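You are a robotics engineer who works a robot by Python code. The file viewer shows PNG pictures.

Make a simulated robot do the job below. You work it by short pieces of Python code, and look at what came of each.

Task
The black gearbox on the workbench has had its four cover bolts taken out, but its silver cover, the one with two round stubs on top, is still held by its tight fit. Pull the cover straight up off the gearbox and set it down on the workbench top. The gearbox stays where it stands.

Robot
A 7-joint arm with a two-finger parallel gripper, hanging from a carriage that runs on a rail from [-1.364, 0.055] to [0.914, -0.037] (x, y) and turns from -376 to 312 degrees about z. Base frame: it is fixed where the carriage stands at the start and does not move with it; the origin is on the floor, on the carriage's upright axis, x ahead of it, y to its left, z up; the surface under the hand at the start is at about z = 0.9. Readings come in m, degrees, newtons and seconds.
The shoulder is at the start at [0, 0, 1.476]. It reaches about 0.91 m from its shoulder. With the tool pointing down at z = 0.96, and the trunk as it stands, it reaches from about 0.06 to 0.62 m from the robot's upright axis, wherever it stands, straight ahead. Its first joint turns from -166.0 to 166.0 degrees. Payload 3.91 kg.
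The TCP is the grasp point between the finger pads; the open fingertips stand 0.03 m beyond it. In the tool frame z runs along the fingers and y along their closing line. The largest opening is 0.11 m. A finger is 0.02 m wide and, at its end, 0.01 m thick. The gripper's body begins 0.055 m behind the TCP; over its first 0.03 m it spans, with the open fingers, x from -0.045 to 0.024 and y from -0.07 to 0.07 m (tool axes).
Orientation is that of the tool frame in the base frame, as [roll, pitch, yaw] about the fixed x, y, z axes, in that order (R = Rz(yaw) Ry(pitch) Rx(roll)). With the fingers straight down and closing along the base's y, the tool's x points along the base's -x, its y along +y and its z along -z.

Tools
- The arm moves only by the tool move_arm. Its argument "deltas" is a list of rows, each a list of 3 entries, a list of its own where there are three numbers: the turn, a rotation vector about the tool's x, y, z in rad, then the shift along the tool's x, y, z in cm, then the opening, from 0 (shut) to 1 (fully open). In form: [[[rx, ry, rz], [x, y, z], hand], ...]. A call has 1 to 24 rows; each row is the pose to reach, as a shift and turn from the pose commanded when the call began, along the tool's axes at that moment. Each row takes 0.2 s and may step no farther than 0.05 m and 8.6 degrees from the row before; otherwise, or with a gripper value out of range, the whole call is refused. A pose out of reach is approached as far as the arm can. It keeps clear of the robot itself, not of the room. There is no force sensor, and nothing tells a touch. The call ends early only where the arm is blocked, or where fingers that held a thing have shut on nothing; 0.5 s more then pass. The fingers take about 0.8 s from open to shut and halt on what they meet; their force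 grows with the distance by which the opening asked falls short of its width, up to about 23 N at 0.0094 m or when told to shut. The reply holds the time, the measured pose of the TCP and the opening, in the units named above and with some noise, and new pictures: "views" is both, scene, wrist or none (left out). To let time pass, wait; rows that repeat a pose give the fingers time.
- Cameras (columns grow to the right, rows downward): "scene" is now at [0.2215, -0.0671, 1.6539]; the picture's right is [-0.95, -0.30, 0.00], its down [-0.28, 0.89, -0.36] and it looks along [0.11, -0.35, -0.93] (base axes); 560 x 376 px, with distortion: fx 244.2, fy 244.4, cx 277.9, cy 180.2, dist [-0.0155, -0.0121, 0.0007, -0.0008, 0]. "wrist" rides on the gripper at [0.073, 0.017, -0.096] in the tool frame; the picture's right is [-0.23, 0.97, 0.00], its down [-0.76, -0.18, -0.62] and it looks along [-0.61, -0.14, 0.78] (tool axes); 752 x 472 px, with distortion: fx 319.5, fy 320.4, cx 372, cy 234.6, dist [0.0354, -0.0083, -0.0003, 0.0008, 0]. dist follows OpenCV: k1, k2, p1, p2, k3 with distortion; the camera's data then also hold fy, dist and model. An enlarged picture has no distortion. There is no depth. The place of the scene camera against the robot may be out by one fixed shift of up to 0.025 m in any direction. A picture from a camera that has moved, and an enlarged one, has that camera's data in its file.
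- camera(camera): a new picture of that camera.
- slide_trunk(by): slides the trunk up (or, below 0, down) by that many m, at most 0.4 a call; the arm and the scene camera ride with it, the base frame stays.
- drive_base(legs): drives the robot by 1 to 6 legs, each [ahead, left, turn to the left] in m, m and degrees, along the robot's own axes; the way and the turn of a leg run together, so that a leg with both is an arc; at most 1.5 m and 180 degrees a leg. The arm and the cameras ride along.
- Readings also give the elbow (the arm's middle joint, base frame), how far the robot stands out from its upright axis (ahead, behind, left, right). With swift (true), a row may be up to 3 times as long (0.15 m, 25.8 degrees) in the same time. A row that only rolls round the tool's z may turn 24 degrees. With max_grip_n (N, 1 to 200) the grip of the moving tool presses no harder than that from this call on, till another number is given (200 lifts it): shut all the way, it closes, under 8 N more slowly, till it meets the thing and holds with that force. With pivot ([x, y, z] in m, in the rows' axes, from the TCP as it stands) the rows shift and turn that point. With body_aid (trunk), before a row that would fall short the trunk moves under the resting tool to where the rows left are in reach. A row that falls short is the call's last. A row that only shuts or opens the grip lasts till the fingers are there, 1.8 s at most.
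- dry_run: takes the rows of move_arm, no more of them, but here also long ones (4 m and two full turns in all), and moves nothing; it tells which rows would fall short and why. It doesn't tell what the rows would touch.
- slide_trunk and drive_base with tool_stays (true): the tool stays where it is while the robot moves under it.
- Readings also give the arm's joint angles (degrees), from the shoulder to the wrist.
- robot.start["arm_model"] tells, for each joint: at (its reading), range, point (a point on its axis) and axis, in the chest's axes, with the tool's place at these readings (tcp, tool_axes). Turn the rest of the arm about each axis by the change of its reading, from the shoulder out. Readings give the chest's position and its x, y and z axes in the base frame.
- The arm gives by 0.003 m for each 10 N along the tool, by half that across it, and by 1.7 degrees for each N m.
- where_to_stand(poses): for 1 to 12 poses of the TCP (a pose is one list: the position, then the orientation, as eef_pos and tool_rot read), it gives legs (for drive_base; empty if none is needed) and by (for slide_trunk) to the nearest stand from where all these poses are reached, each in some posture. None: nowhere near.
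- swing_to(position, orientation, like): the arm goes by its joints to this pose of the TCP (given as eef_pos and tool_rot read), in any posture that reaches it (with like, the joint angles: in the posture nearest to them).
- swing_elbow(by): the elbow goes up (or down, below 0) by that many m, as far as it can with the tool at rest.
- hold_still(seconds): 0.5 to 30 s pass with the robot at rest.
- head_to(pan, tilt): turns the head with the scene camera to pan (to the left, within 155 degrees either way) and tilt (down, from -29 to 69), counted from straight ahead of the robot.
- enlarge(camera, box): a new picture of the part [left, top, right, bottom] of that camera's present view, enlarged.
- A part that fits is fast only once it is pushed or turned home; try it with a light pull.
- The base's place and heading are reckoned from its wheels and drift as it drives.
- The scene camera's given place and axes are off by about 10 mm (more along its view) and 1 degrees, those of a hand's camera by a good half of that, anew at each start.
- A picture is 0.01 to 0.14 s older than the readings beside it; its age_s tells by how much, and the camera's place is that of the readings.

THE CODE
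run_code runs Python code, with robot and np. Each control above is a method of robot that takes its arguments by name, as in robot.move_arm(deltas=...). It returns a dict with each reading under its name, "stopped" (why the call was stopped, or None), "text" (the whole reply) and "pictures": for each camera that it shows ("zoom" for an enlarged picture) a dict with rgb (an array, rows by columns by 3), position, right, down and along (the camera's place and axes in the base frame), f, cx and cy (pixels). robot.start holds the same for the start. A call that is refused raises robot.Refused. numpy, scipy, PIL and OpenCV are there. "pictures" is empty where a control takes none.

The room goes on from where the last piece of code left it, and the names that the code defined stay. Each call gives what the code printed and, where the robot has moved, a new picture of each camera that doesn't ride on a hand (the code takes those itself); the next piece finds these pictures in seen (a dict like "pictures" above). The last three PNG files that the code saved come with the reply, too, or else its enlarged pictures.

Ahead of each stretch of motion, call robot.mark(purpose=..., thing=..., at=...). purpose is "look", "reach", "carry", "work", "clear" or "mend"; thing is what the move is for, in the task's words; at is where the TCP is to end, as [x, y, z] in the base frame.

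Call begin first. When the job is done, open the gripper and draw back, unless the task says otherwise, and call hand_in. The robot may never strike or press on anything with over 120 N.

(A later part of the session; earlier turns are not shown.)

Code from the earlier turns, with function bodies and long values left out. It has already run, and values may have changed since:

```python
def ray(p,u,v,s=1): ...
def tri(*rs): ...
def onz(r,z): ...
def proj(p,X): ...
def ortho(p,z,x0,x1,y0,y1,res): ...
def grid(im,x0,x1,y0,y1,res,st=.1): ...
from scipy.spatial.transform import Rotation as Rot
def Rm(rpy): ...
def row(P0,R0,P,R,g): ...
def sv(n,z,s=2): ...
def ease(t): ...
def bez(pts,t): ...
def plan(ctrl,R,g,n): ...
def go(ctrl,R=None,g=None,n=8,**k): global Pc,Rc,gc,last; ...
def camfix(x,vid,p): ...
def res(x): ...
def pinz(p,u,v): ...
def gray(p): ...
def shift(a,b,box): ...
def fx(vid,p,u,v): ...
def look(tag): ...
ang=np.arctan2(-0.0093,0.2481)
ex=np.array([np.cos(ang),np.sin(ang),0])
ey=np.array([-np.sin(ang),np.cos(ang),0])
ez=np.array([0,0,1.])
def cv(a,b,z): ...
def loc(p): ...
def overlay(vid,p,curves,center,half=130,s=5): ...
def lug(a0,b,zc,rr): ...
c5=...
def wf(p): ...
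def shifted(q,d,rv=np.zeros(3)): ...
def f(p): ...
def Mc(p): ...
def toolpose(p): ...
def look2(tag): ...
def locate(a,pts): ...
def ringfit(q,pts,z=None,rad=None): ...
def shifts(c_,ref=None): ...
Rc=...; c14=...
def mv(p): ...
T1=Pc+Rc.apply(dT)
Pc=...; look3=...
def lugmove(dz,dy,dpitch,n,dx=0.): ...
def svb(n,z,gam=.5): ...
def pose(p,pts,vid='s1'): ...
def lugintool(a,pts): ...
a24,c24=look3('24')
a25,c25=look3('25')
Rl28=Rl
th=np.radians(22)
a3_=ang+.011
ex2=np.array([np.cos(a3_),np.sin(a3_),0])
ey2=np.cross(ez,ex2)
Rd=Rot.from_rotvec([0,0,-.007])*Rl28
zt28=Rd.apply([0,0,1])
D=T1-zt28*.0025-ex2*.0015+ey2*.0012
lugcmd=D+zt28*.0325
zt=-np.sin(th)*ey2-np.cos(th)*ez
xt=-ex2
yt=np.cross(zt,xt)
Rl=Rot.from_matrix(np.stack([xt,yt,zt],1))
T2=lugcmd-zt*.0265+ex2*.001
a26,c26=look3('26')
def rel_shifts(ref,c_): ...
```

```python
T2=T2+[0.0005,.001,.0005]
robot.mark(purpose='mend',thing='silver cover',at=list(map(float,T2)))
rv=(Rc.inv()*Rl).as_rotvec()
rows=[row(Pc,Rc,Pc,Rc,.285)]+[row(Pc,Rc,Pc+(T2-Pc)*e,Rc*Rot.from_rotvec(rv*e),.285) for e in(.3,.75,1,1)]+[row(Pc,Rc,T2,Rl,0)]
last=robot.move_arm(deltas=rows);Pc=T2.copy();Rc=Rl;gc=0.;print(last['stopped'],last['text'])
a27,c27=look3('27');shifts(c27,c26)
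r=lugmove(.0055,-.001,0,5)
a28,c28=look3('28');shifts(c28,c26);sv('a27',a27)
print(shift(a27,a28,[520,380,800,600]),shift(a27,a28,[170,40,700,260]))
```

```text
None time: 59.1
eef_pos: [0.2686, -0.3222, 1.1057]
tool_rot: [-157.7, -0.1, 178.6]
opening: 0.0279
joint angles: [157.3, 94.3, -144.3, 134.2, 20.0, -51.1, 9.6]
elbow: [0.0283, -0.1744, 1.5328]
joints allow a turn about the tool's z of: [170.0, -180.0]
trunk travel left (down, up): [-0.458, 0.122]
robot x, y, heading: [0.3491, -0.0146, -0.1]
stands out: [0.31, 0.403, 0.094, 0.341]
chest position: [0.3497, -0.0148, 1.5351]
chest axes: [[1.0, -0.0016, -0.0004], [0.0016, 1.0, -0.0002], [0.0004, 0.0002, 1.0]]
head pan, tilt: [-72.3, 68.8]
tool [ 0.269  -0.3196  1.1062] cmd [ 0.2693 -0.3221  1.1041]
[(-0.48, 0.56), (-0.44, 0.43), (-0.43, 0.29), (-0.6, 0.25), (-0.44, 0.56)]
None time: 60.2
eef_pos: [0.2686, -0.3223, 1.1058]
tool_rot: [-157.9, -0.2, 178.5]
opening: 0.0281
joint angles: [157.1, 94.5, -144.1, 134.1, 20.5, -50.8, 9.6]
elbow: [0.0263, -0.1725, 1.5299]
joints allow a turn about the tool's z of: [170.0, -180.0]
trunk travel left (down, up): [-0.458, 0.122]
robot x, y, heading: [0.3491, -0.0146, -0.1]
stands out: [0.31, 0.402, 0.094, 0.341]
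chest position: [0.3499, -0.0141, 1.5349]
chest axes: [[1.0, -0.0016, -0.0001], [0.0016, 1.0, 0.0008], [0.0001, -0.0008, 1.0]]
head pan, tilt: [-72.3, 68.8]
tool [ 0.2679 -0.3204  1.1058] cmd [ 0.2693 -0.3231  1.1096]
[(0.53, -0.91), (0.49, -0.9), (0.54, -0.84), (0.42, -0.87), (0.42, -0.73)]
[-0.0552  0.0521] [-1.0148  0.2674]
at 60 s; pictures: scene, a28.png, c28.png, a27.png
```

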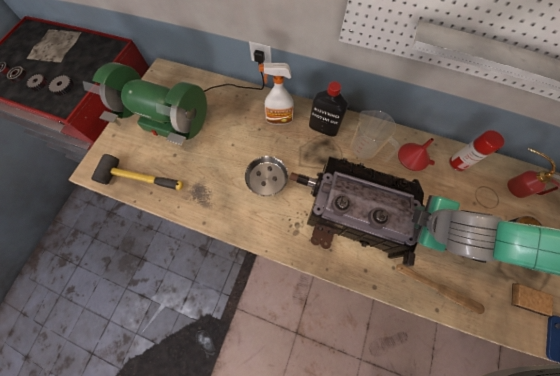

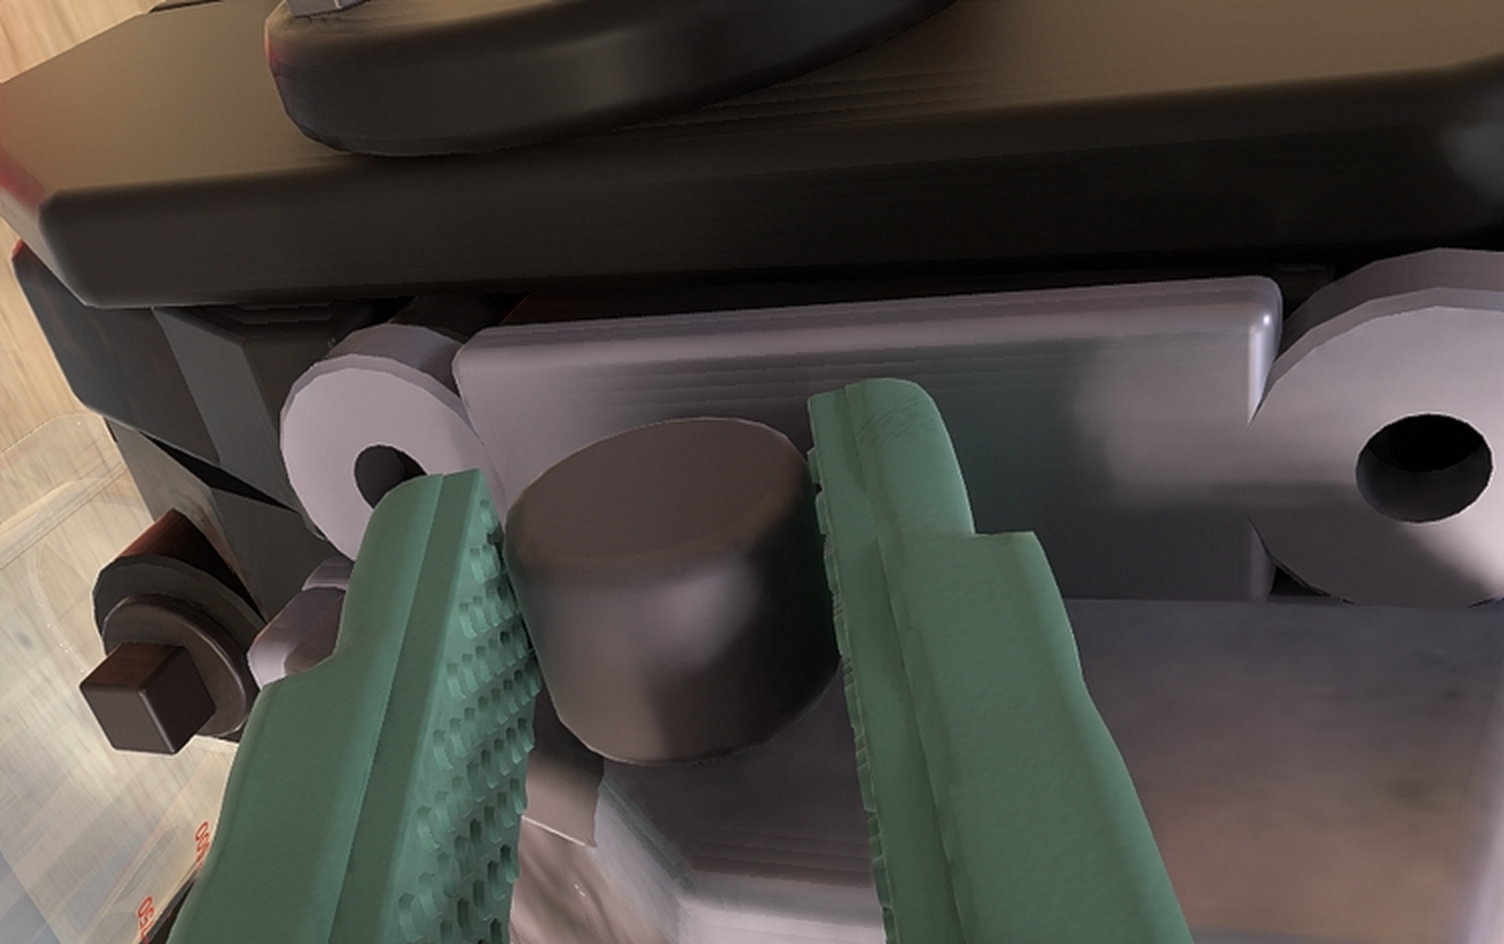

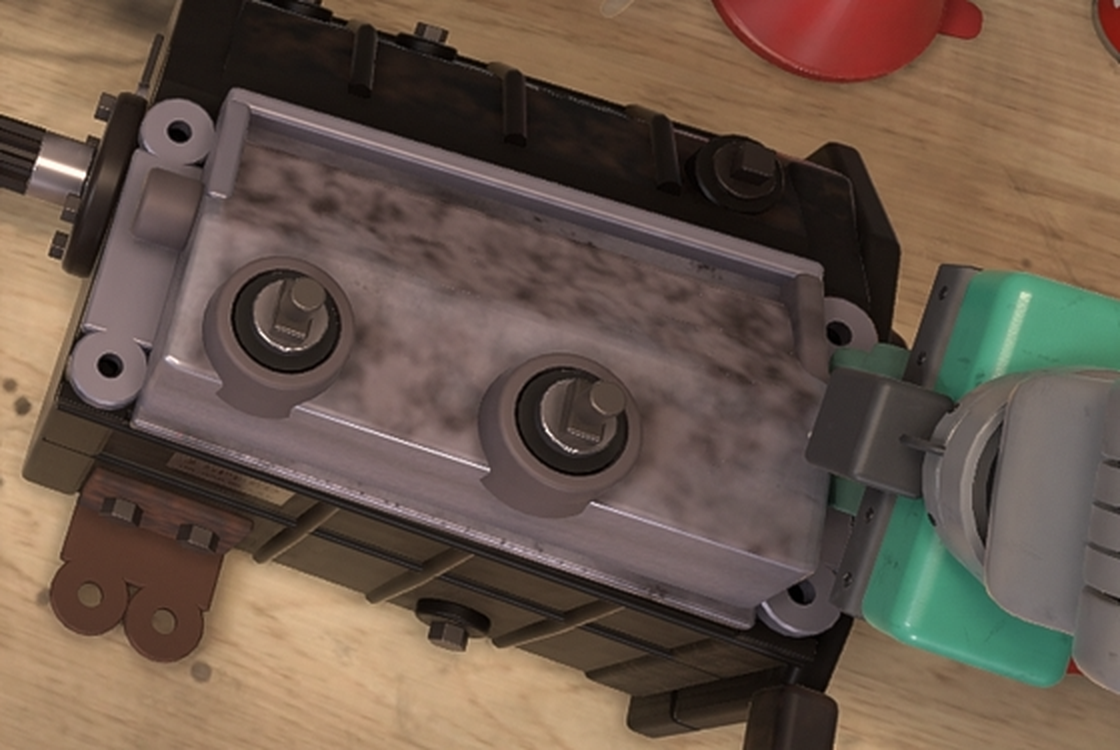

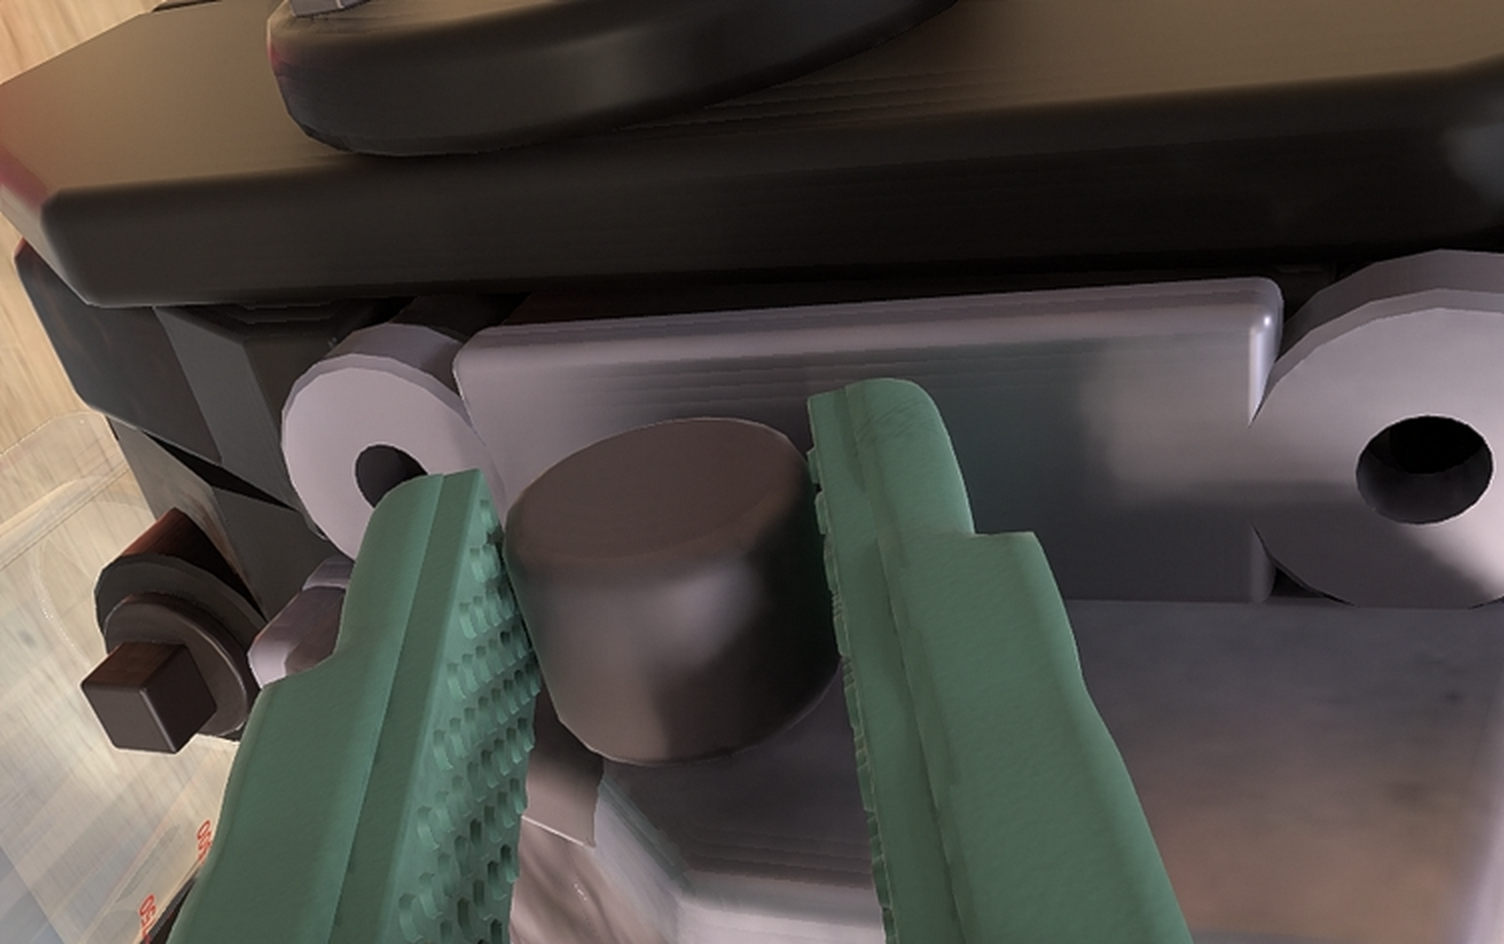

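```python
r=lugmove(.0035,-.002,0,5)
a29,c29=look3('29');shifts(c29,c26)
print(shift(a27,a29,[520,380,800,600]),shift(a27,a29,[170,40,700,260]))
```

```text
None time: 61.5
eef_pos: [0.2689, -0.3245, 1.1111]
tool_rot: [-157.9, -0.4, 179.1]
opening: 0.0281
joint angles: [156.5, 95.4, -143.7, 134.4, 21.4, -50.7, 9.2]
elbow: [0.0295, -0.1738, 1.539]
joints allow a turn about the tool's z of: [170.0, -190.0]
trunk travel left (down, up): [-0.458, 0.122]
robot x, y, heading: [0.3492, -0.0146, -0.1]
stands out: [0.31, 0.401, 0.094, 0.344]
chest position: [0.35, -0.0143, 1.5351]
chest axes: [[1.0, -0.0016, 0.0001], [0.0016, 1.0, 0.0004], [-0.0001, -0.0004, 1.0]]
head pan, tilt: [-72.3, 68.8]
tool [ 0.2694 -0.3238  1.111 ] cmd [ 0.2693 -0.3251  1.1131]
[(0.69, -0.54), (-0.86, -0.91), (0.53, -0.22), (0.49, -0.28), (0.56, -0.12)]
[ 0.4827 -0.3512] [ 19.7761 -16.6149]
at 62 s; pictures: scene, a29.png, c29.png
```

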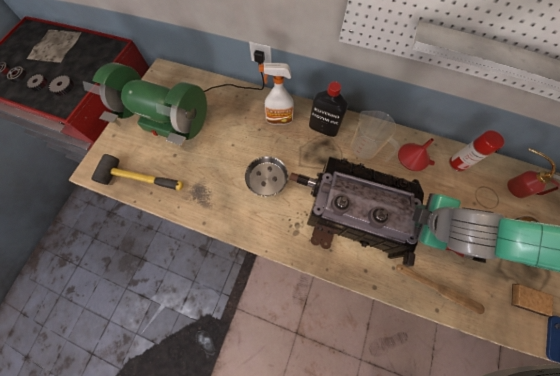

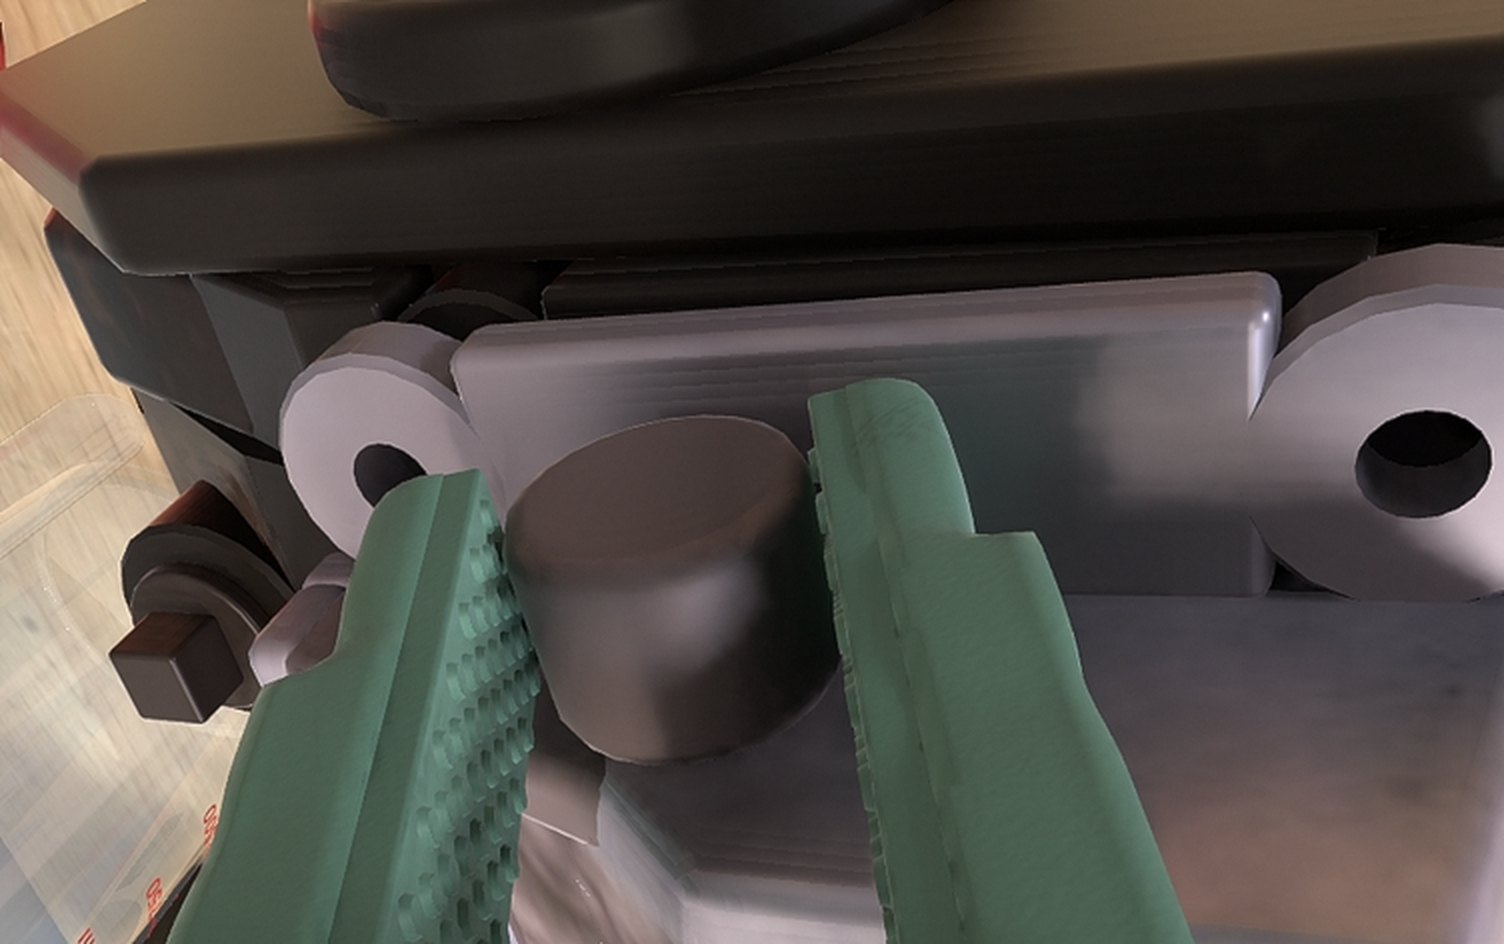

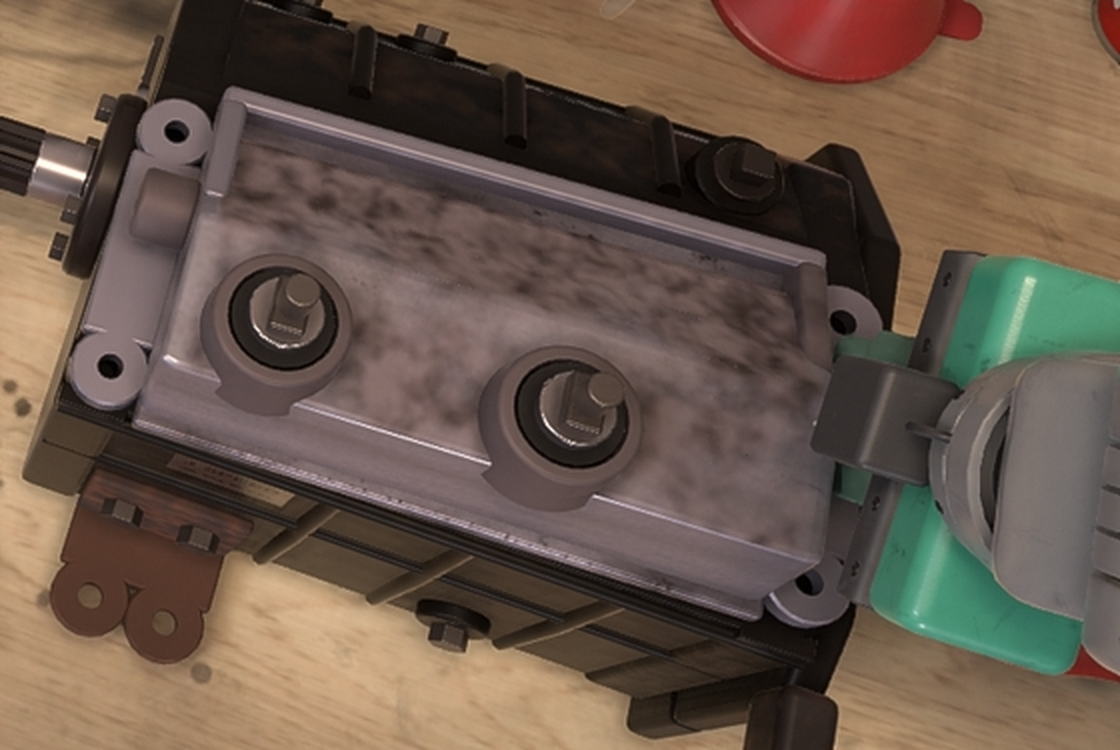

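```python
r=lugmove(.030,.002,.0353/.263,10,dx=.0054)
a30,c30=look3('30');shifts(c30,c14)
print(shift(a27,a30,[520,380,800,600]))
g1=robot.enlarge(camera='scene',box=[355,205,435,260])['pictures']['zoom'];svb('g1',g1,.45)
```

```text
None time: 63.8
eef_pos: [0.2792, -0.3243, 1.1394]
tool_rot: [-158.2, -7.8, 178.5]
opening: 0.0281
joint angles: [151.2, 98.0, -140.8, 139.1, 27.0, -62.2, 11.0]
elbow: [0.0478, -0.2091, 1.5549]
joints allow a turn about the tool's z of: [170.0, -190.0]
trunk travel left (down, up): [-0.458, 0.122]
robot x, y, heading: [0.3491, -0.0146, -0.1]
stands out: [0.31, 0.382, 0.096, 0.343]
chest position: [0.3501, -0.0145, 1.5351]
chest axes: [[1.0, -0.0016, 0.0002], [0.0016, 1.0, 0.0002], [-0.0002, -0.0002, 1.0]]
head pan, tilt: [-72.3, 68.8]
tool [ 0.2798 -0.3224  1.1403] cmd [ 0.2782 -0.3234  1.1428]
[(-3.17, -0.31), (-3.68, -0.93), (0.49, -0.14), (0.4, -0.24), (0.53, -0.07)]
[ 0.4628 -1.0488]
at 64 s; pictures: scene, a30.png, c30.png, g1.png
```

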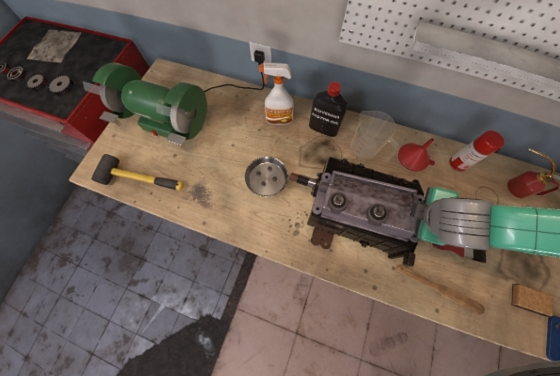

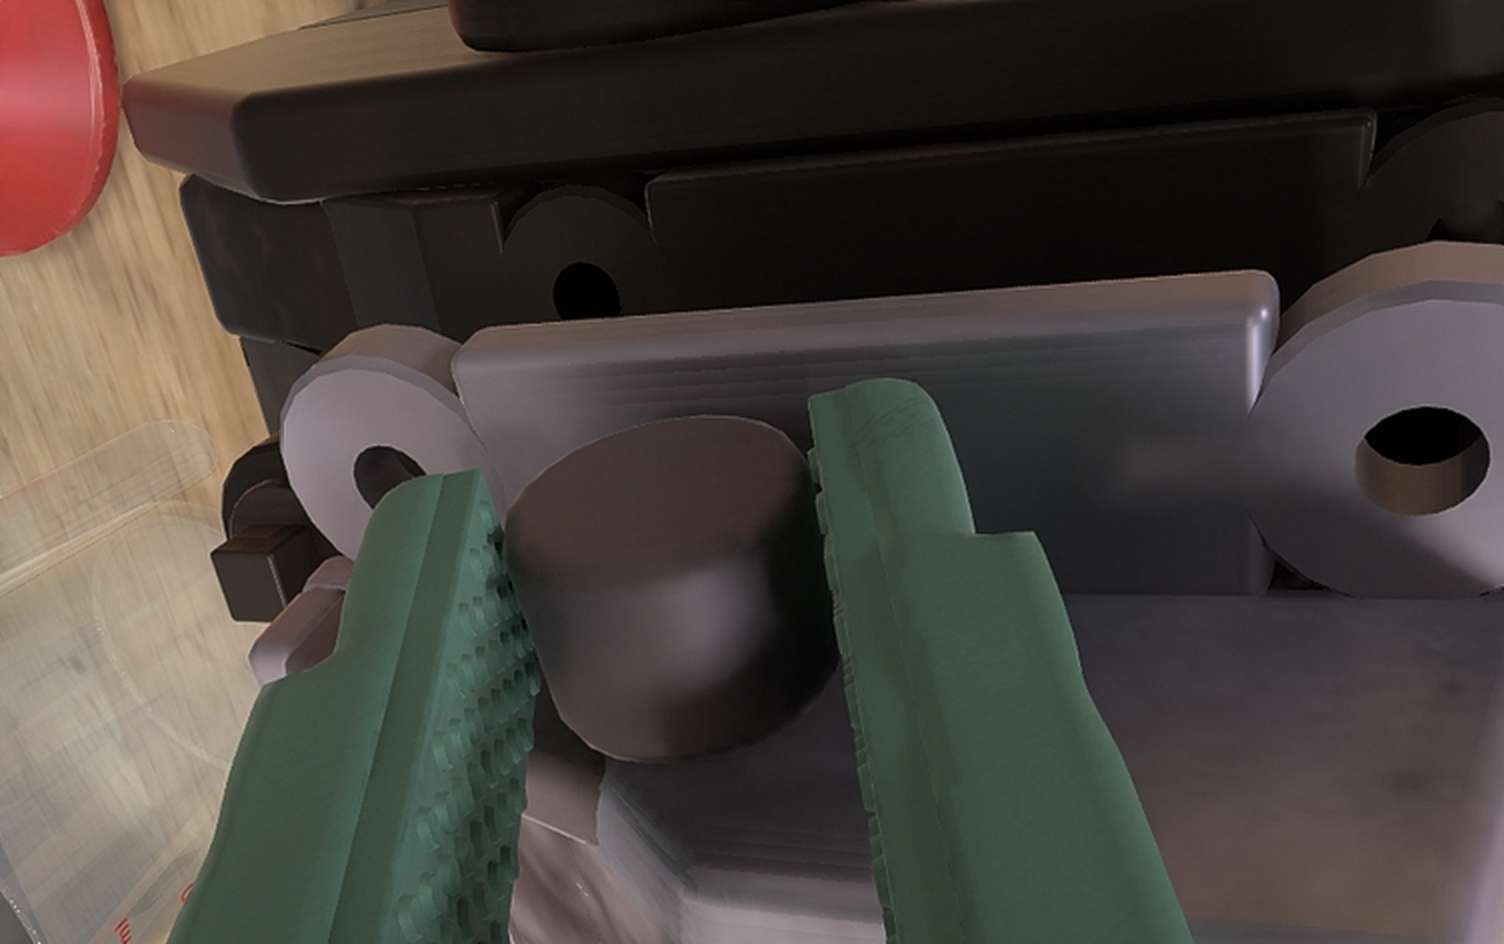

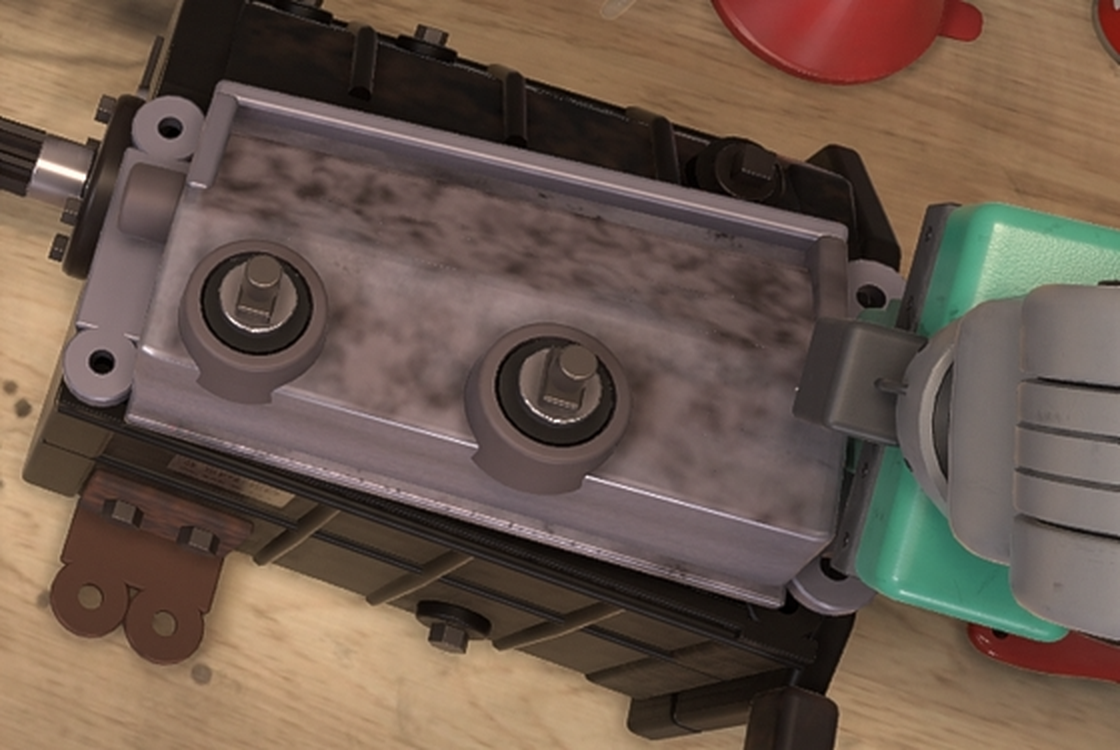

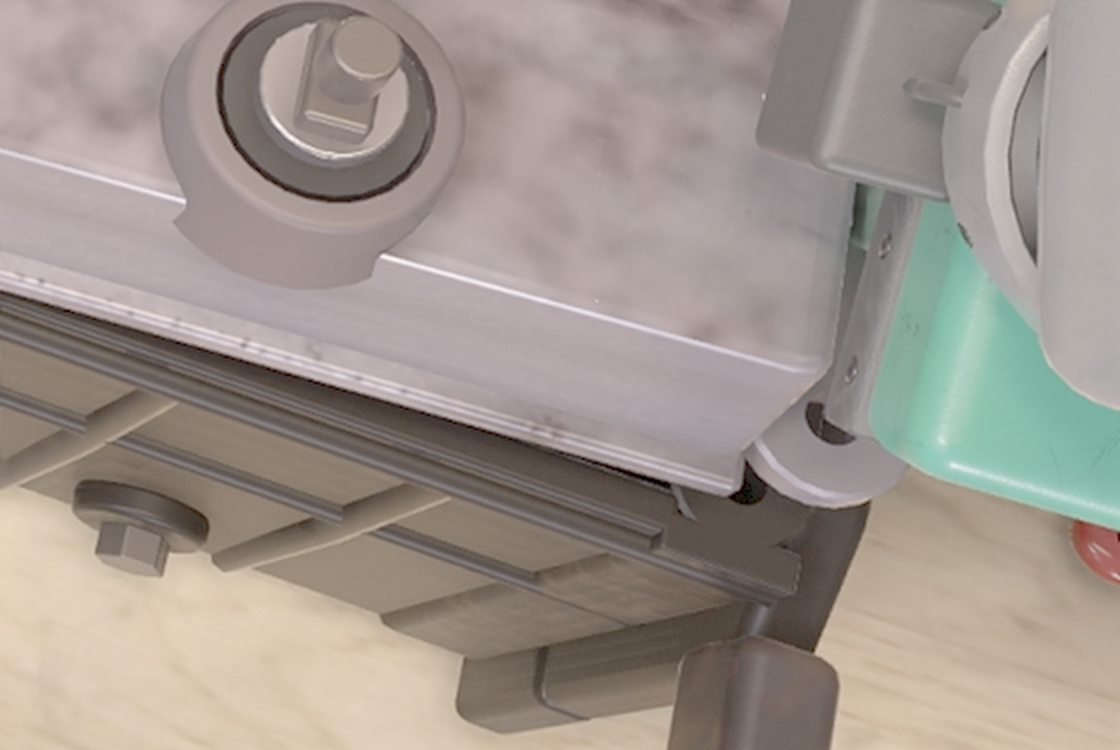

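```python
p30=pose(c30,[('ear_far_L',170.5,128),('ear_near_L',102,362),('ear_far_R',871,297),('ear_near_R',836,567),('pin_M',577,362),('pin_L',263,270)])
p29=pose(c29,[('ear_far_L',177,131),('ear_near_L',110,365.5),('ear_far_R',843,321),('ear_near_R',808,582),('pin_M',604,389),('pin_L',302,289)])
g3=robot.camera(camera='wrist')['pictures']['wrist'];svb('g3',g3,.55)
g4=robot.enlarge(camera='wrist',box=[505,145,565,190])['pictures']['zoom'];svb('g4',g4,.4)
```

```text
move [ 0.0028 -0.0023  0.0169] rot deg [0.2535 7.9591 1.0976] 0.8285482872051944
move [-0.0006 -0.003   0.001 ] rot deg [-0.1245  1.3599  1.4327] 0.5917525164368271
at 64 s; pictures: g3.png, g4.png
```

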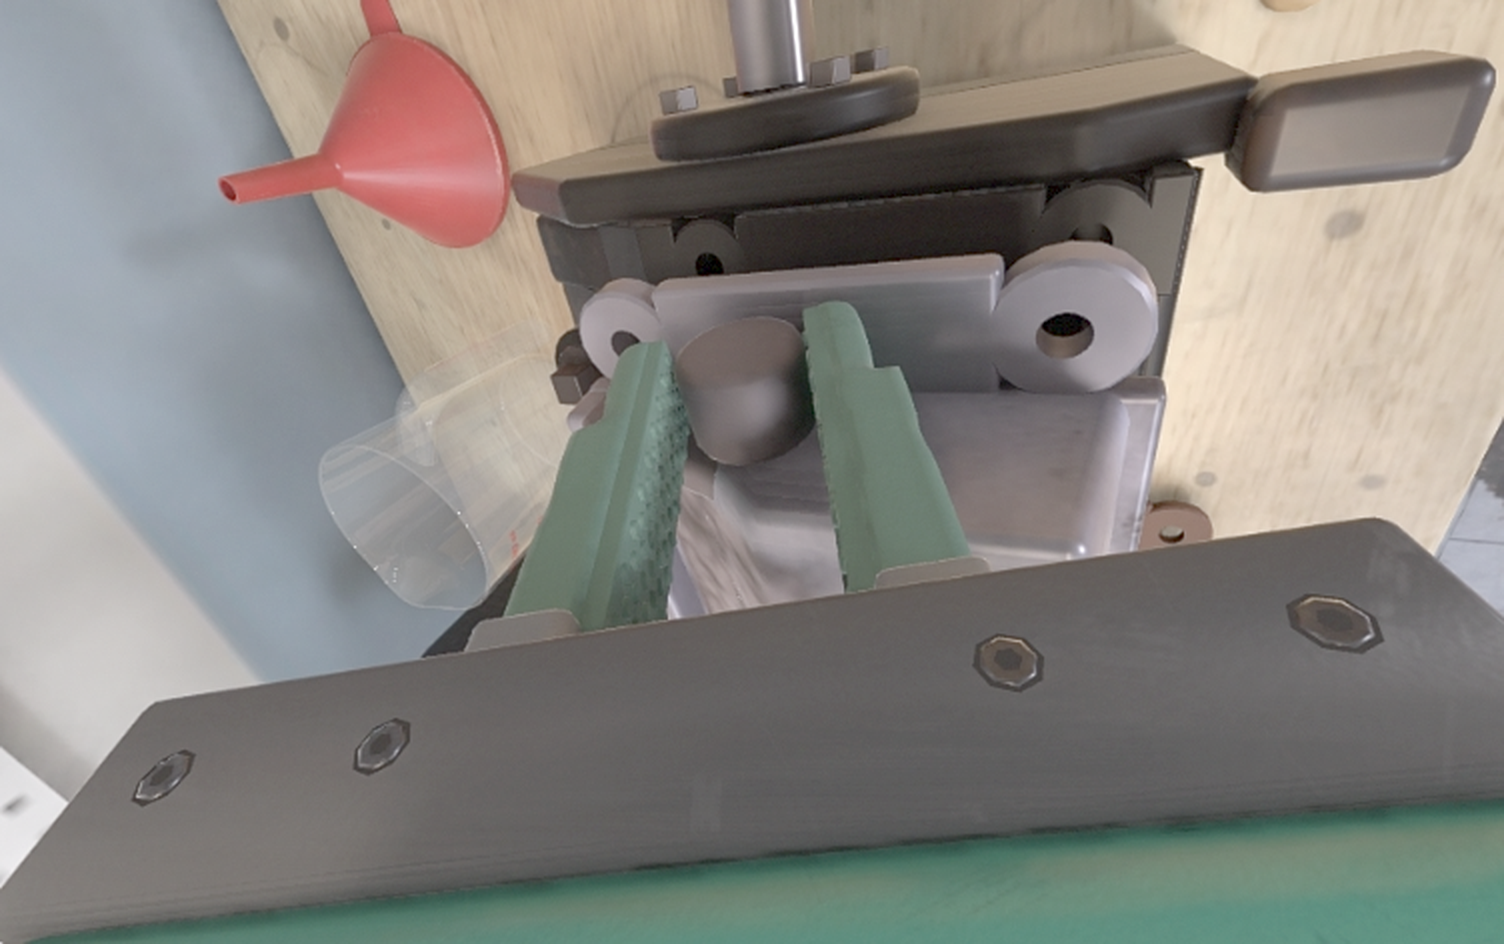

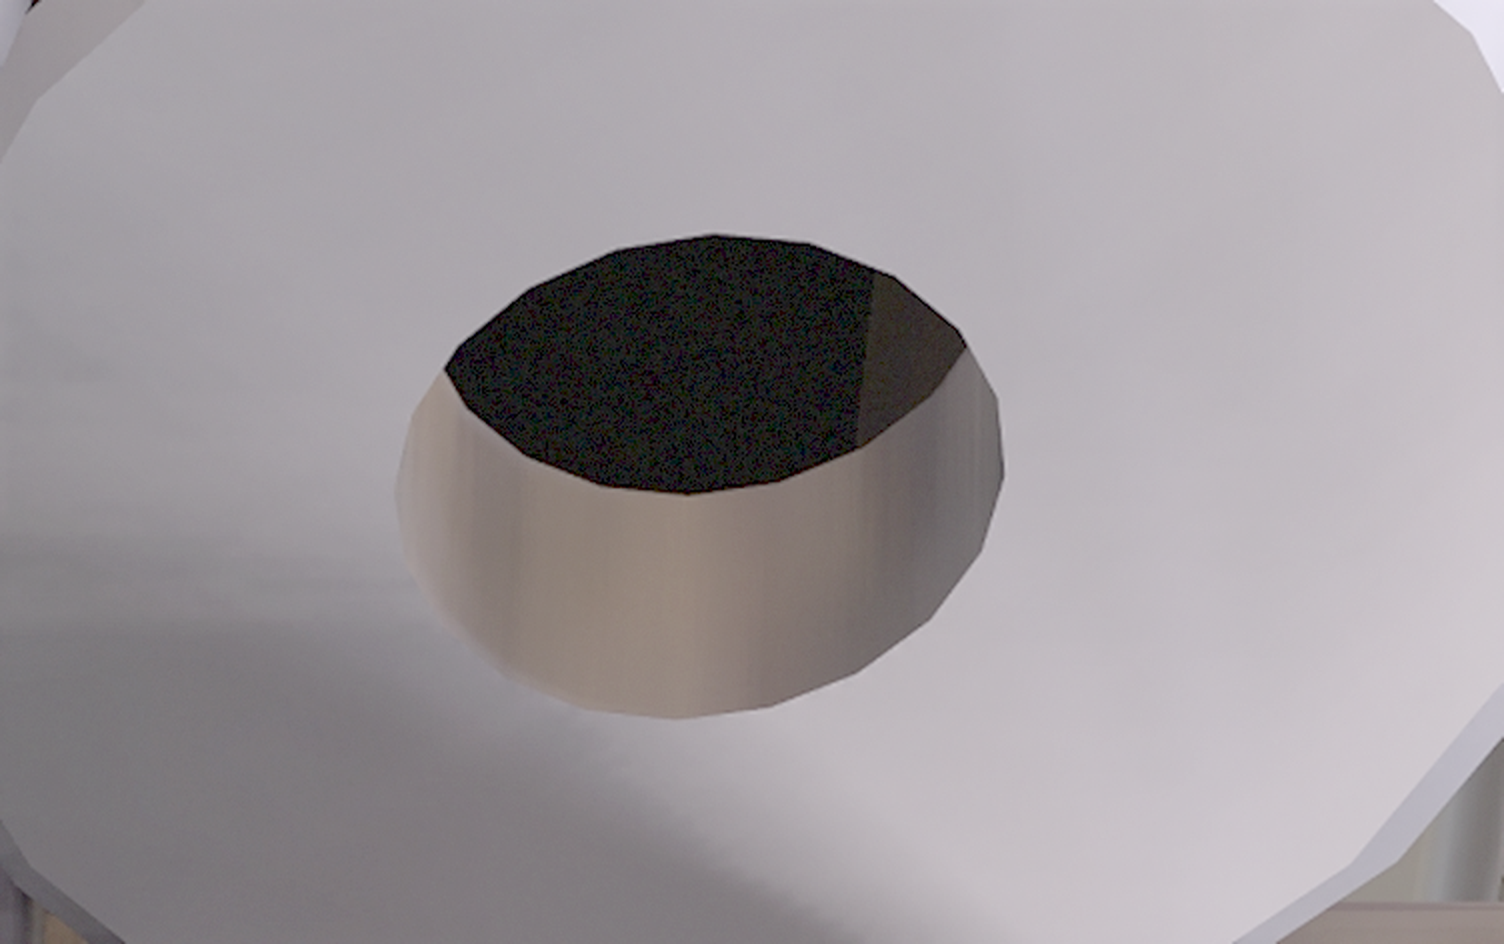

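```python
def lugmove2(dx,dy,dz,dpitch,dyaw,n):
    tipc=Pc+Rc.apply([0,0,.027]);yax=np.cross(ez,-Rc.apply([1,0,0]));yax/=np.linalg.norm(yax)
    Rn=Rot.from_rotvec(ez*dyaw)*Rot.from_rotvec(yax*dpitch)*Rc
    U=tipc+ez*dz+ey*dy+ex*dx-Rn.apply([0,0,.027])
    robot.mark(purpose='work',thing='silver cover',at=list(map(float,U)))
    return go([U],Rn,n=n)
boxes=([50,600,210,670],[415,615,490,660],[400,15,460,60])
r=lugmove2(.002,.010,0,0,-.010/.263,6)
a31,c31=look3('31');shifts(c31,c14)
print(shift(a27,a31,[520,380,800,600]))
```

```text
None time: 65.3
eef_pos: [0.2804, -0.3134, 1.1429]
tool_rot: [-158.1, -7.5, 176.2]
opening: 0.0276
joint angles: [151.9, 97.2, -140.9, 140.6, 26.5, -64.6, 13.0]
elbow: [0.046, -0.2044, 1.5509]
joints allow a turn about the tool's z of: [170.0, -190.0]
trunk travel left (down, up): [-0.458, 0.122]
robot x, y, heading: [0.3491, -0.0146, -0.1]
stands out: [0.31, 0.384, 0.096, 0.333]
chest position: [0.3499, -0.0144, 1.5351]
chest axes: [[1.0, -0.0017, -0.0001], [0.0017, 1.0, 0.0004], [0.0001, -0.0004, 1.0]]
head pan, tilt: [-72.3, 68.8]
tool [ 0.281  -0.3116  1.1427] cmd [ 0.2809 -0.3136  1.1428]
[(0.12, -0.64), (-0.1, -0.68), (-0.0, -0.4)]
[-0.202 -1.211]
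at 65 s; pictures: scene, a31.png, c31.png
```

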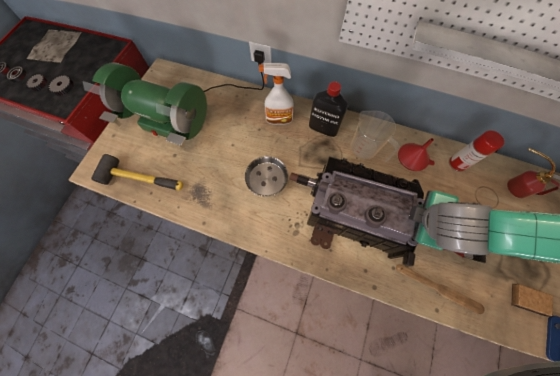

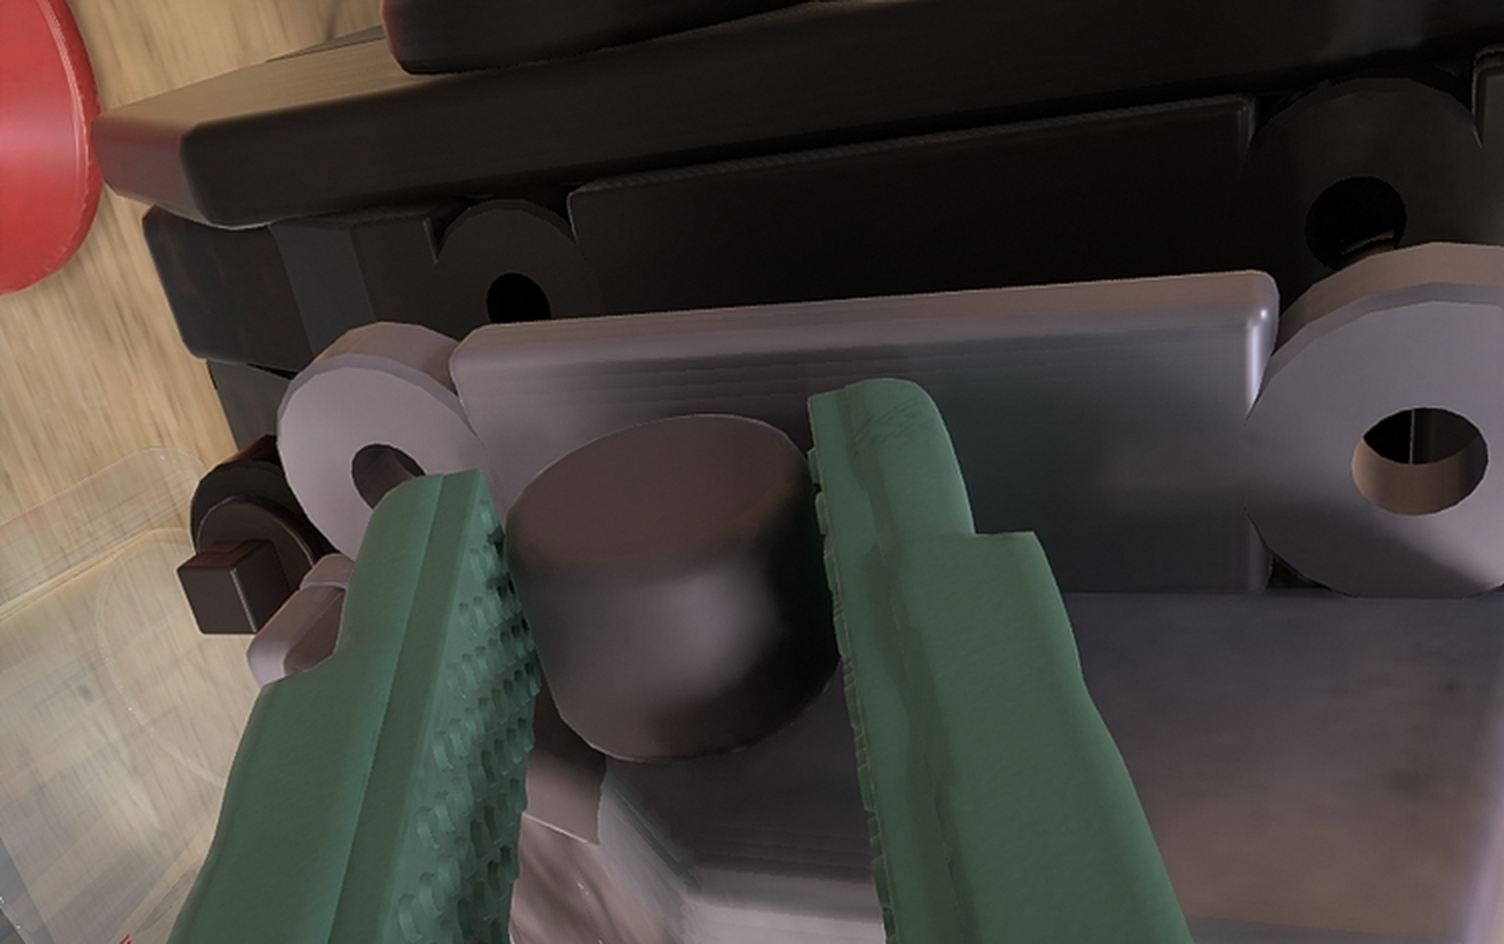

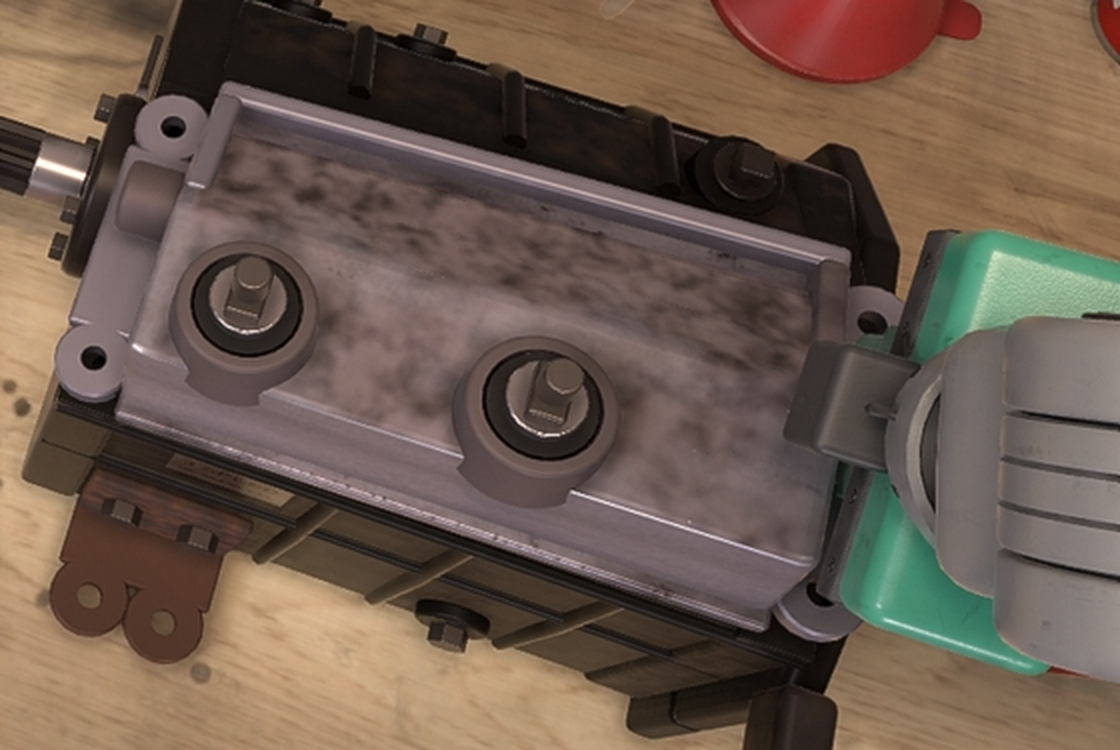

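```python
p31=pose(c31,[('ear_far_L',173,127.5),('ear_near_L',94,357),('ear_far_R',872,322),('ear_near_R',822,592),('pin_M',565,377),('pin_L',254,271)])
r=lugmove2(.0,.010,0,0,-.009/.263,6)
a32,c32=look3('32');shifts(c32,c14)
print(shift(a27,a32,[520,380,800,600]))
```

```text
move [0.0039 0.0026 0.0178] rot deg [-0.0553  8.0141 -1.2923] 1.7728977370338157
None time: 66.8
eef_pos: [0.2819, -0.3042, 1.1409]
tool_rot: [-158.1, -8.1, 174.2]
opening: 0.0277
joint angles: [152.1, 96.0, -141.3, 141.6, 26.0, -67.5, 15.1]
elbow: [0.0445, -0.2009, 1.5446]
joints allow a turn about the tool's z of: [170.0, -190.0]
trunk travel left (down, up): [-0.458, 0.122]
robot x, y, heading: [0.3491, -0.0146, -0.1]
stands out: [0.31, 0.384, 0.096, 0.324]
chest position: [0.3498, -0.0145, 1.535]
chest axes: [[1.0, -0.0016, -0.0002], [0.0016, 1.0, 0.0001], [0.0002, -0.0001, 1.0]]
head pan, tilt: [-72.3, 68.8]
tool [ 0.282  -0.3032  1.1404] cmd [ 0.2817 -0.3037  1.1428]
[(-0.07, -0.29), (-0.22, -0.4), (0.02, -0.13)]
[-1.3149 -1.5607]
at 67 s; pictures: scene, a32.png, c32.png
```

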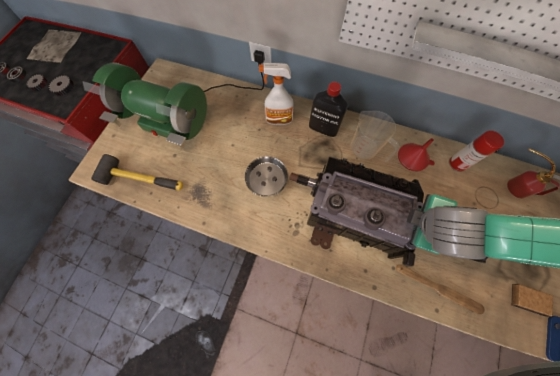

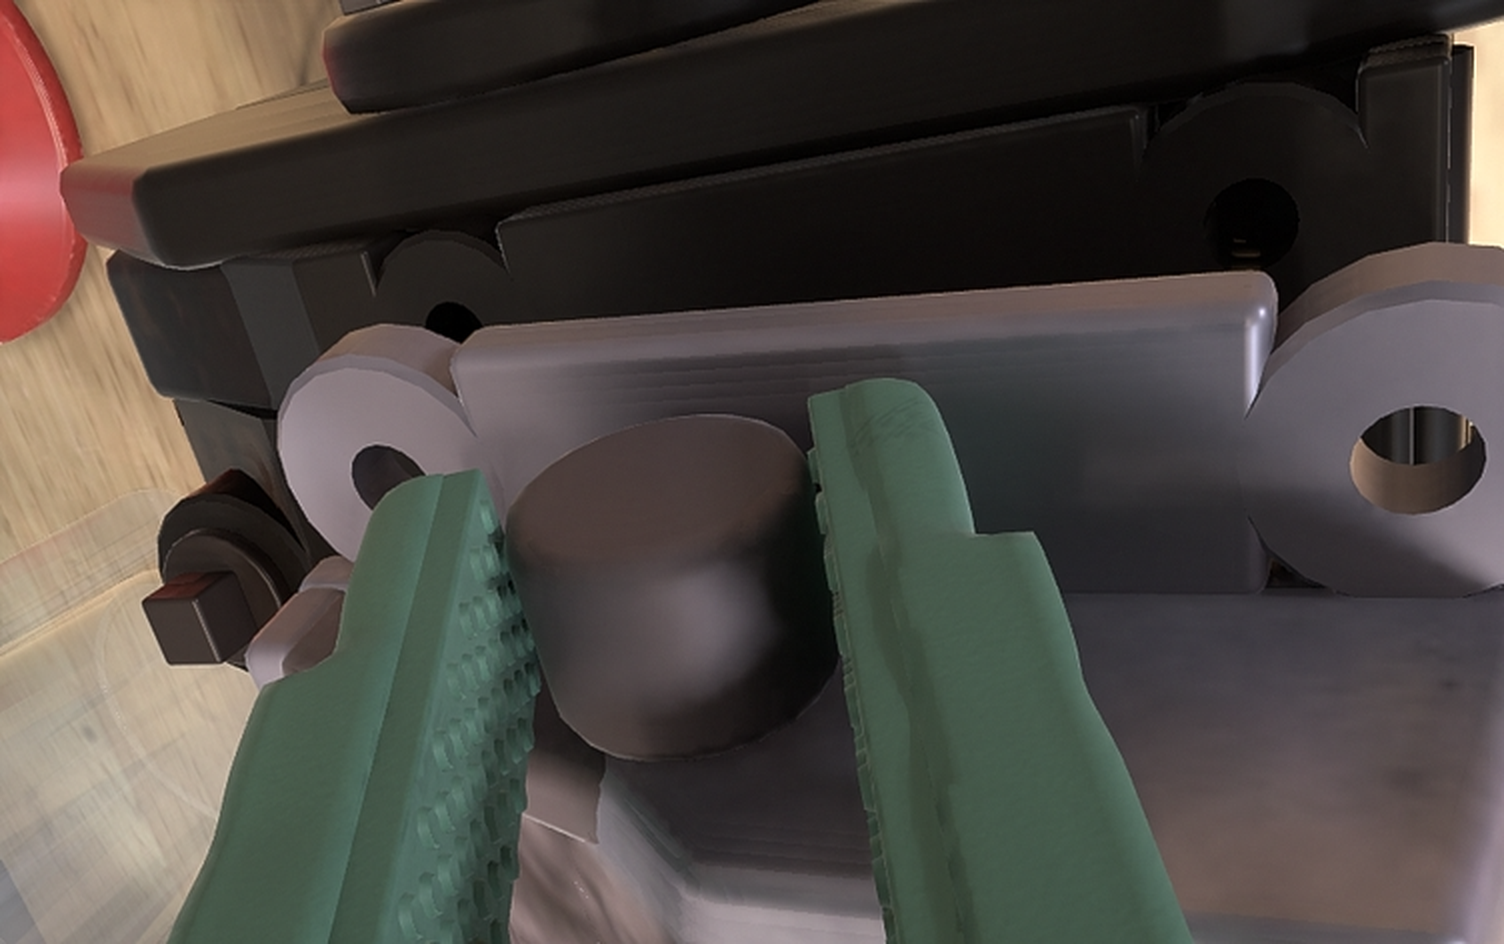

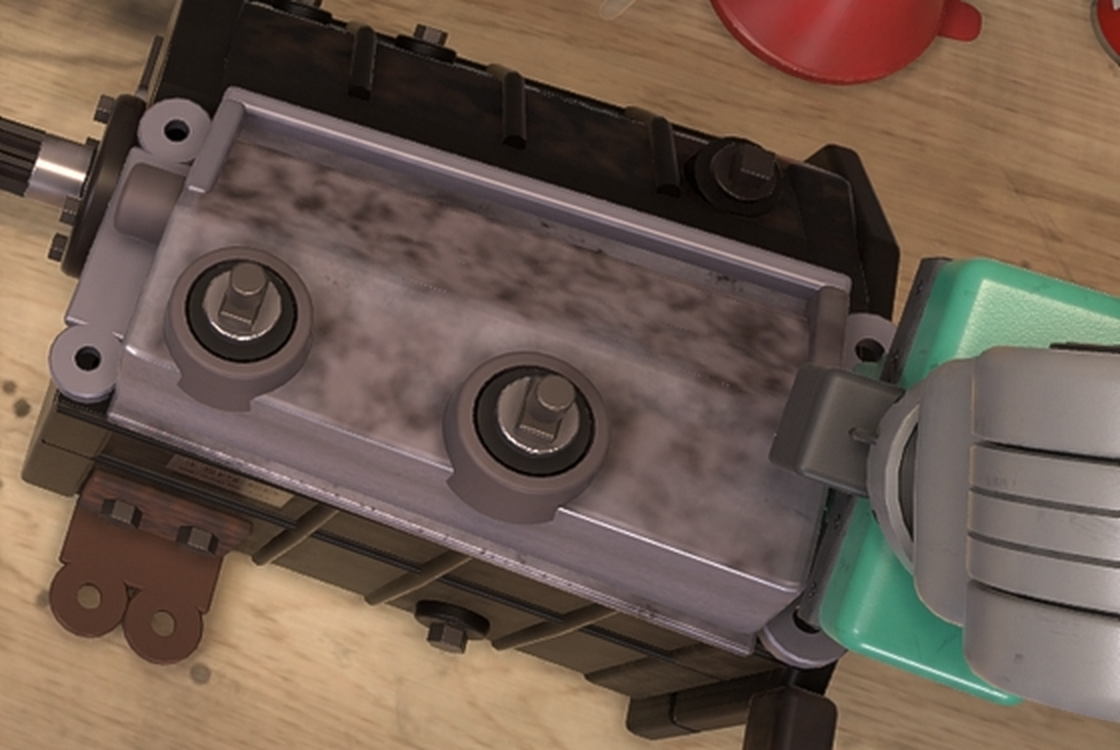

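```python
r=lugmove2(-.0035,.008,-.018,-.0175/.263,-.007/.263,8)
a33,c33=look3('33');shifts(c33,c14)
print(shift(a27,a33,[520,380,800,600]))
```

```text
None time: 68.9
eef_pos: [0.2776, -0.2959, 1.123]
tool_rot: [-158.2, -4.0, 172.9]
opening: 0.0277
joint angles: [155.8, 94.1, -143.8, 140.2, 21.5, -62.9, 15.8]
elbow: [0.0304, -0.1784, 1.5322]
joints allow a turn about the tool's z of: [160.0, -190.0]
trunk travel left (down, up): [-0.458, 0.122]
robot x, y, heading: [0.3491, -0.0145, -0.1]
stands out: [0.31, 0.397, 0.094, 0.317]
chest position: [0.3499, -0.0145, 1.5351]
chest axes: [[1.0, -0.0016, 0.0], [0.0016, 1.0, 0.0002], [0.0, -0.0002, 1.0]]
head pan, tilt: [-72.3, 68.8]
tool [ 0.2779 -0.2956  1.1235] cmd [ 0.2771 -0.2955  1.125 ]
[(0.09, -0.32), (-0.03, -0.39), (0.08, -0.14)]
[-1.1468 -2.0664]
at 69 s; pictures: scene, a33.png, c33.png
```

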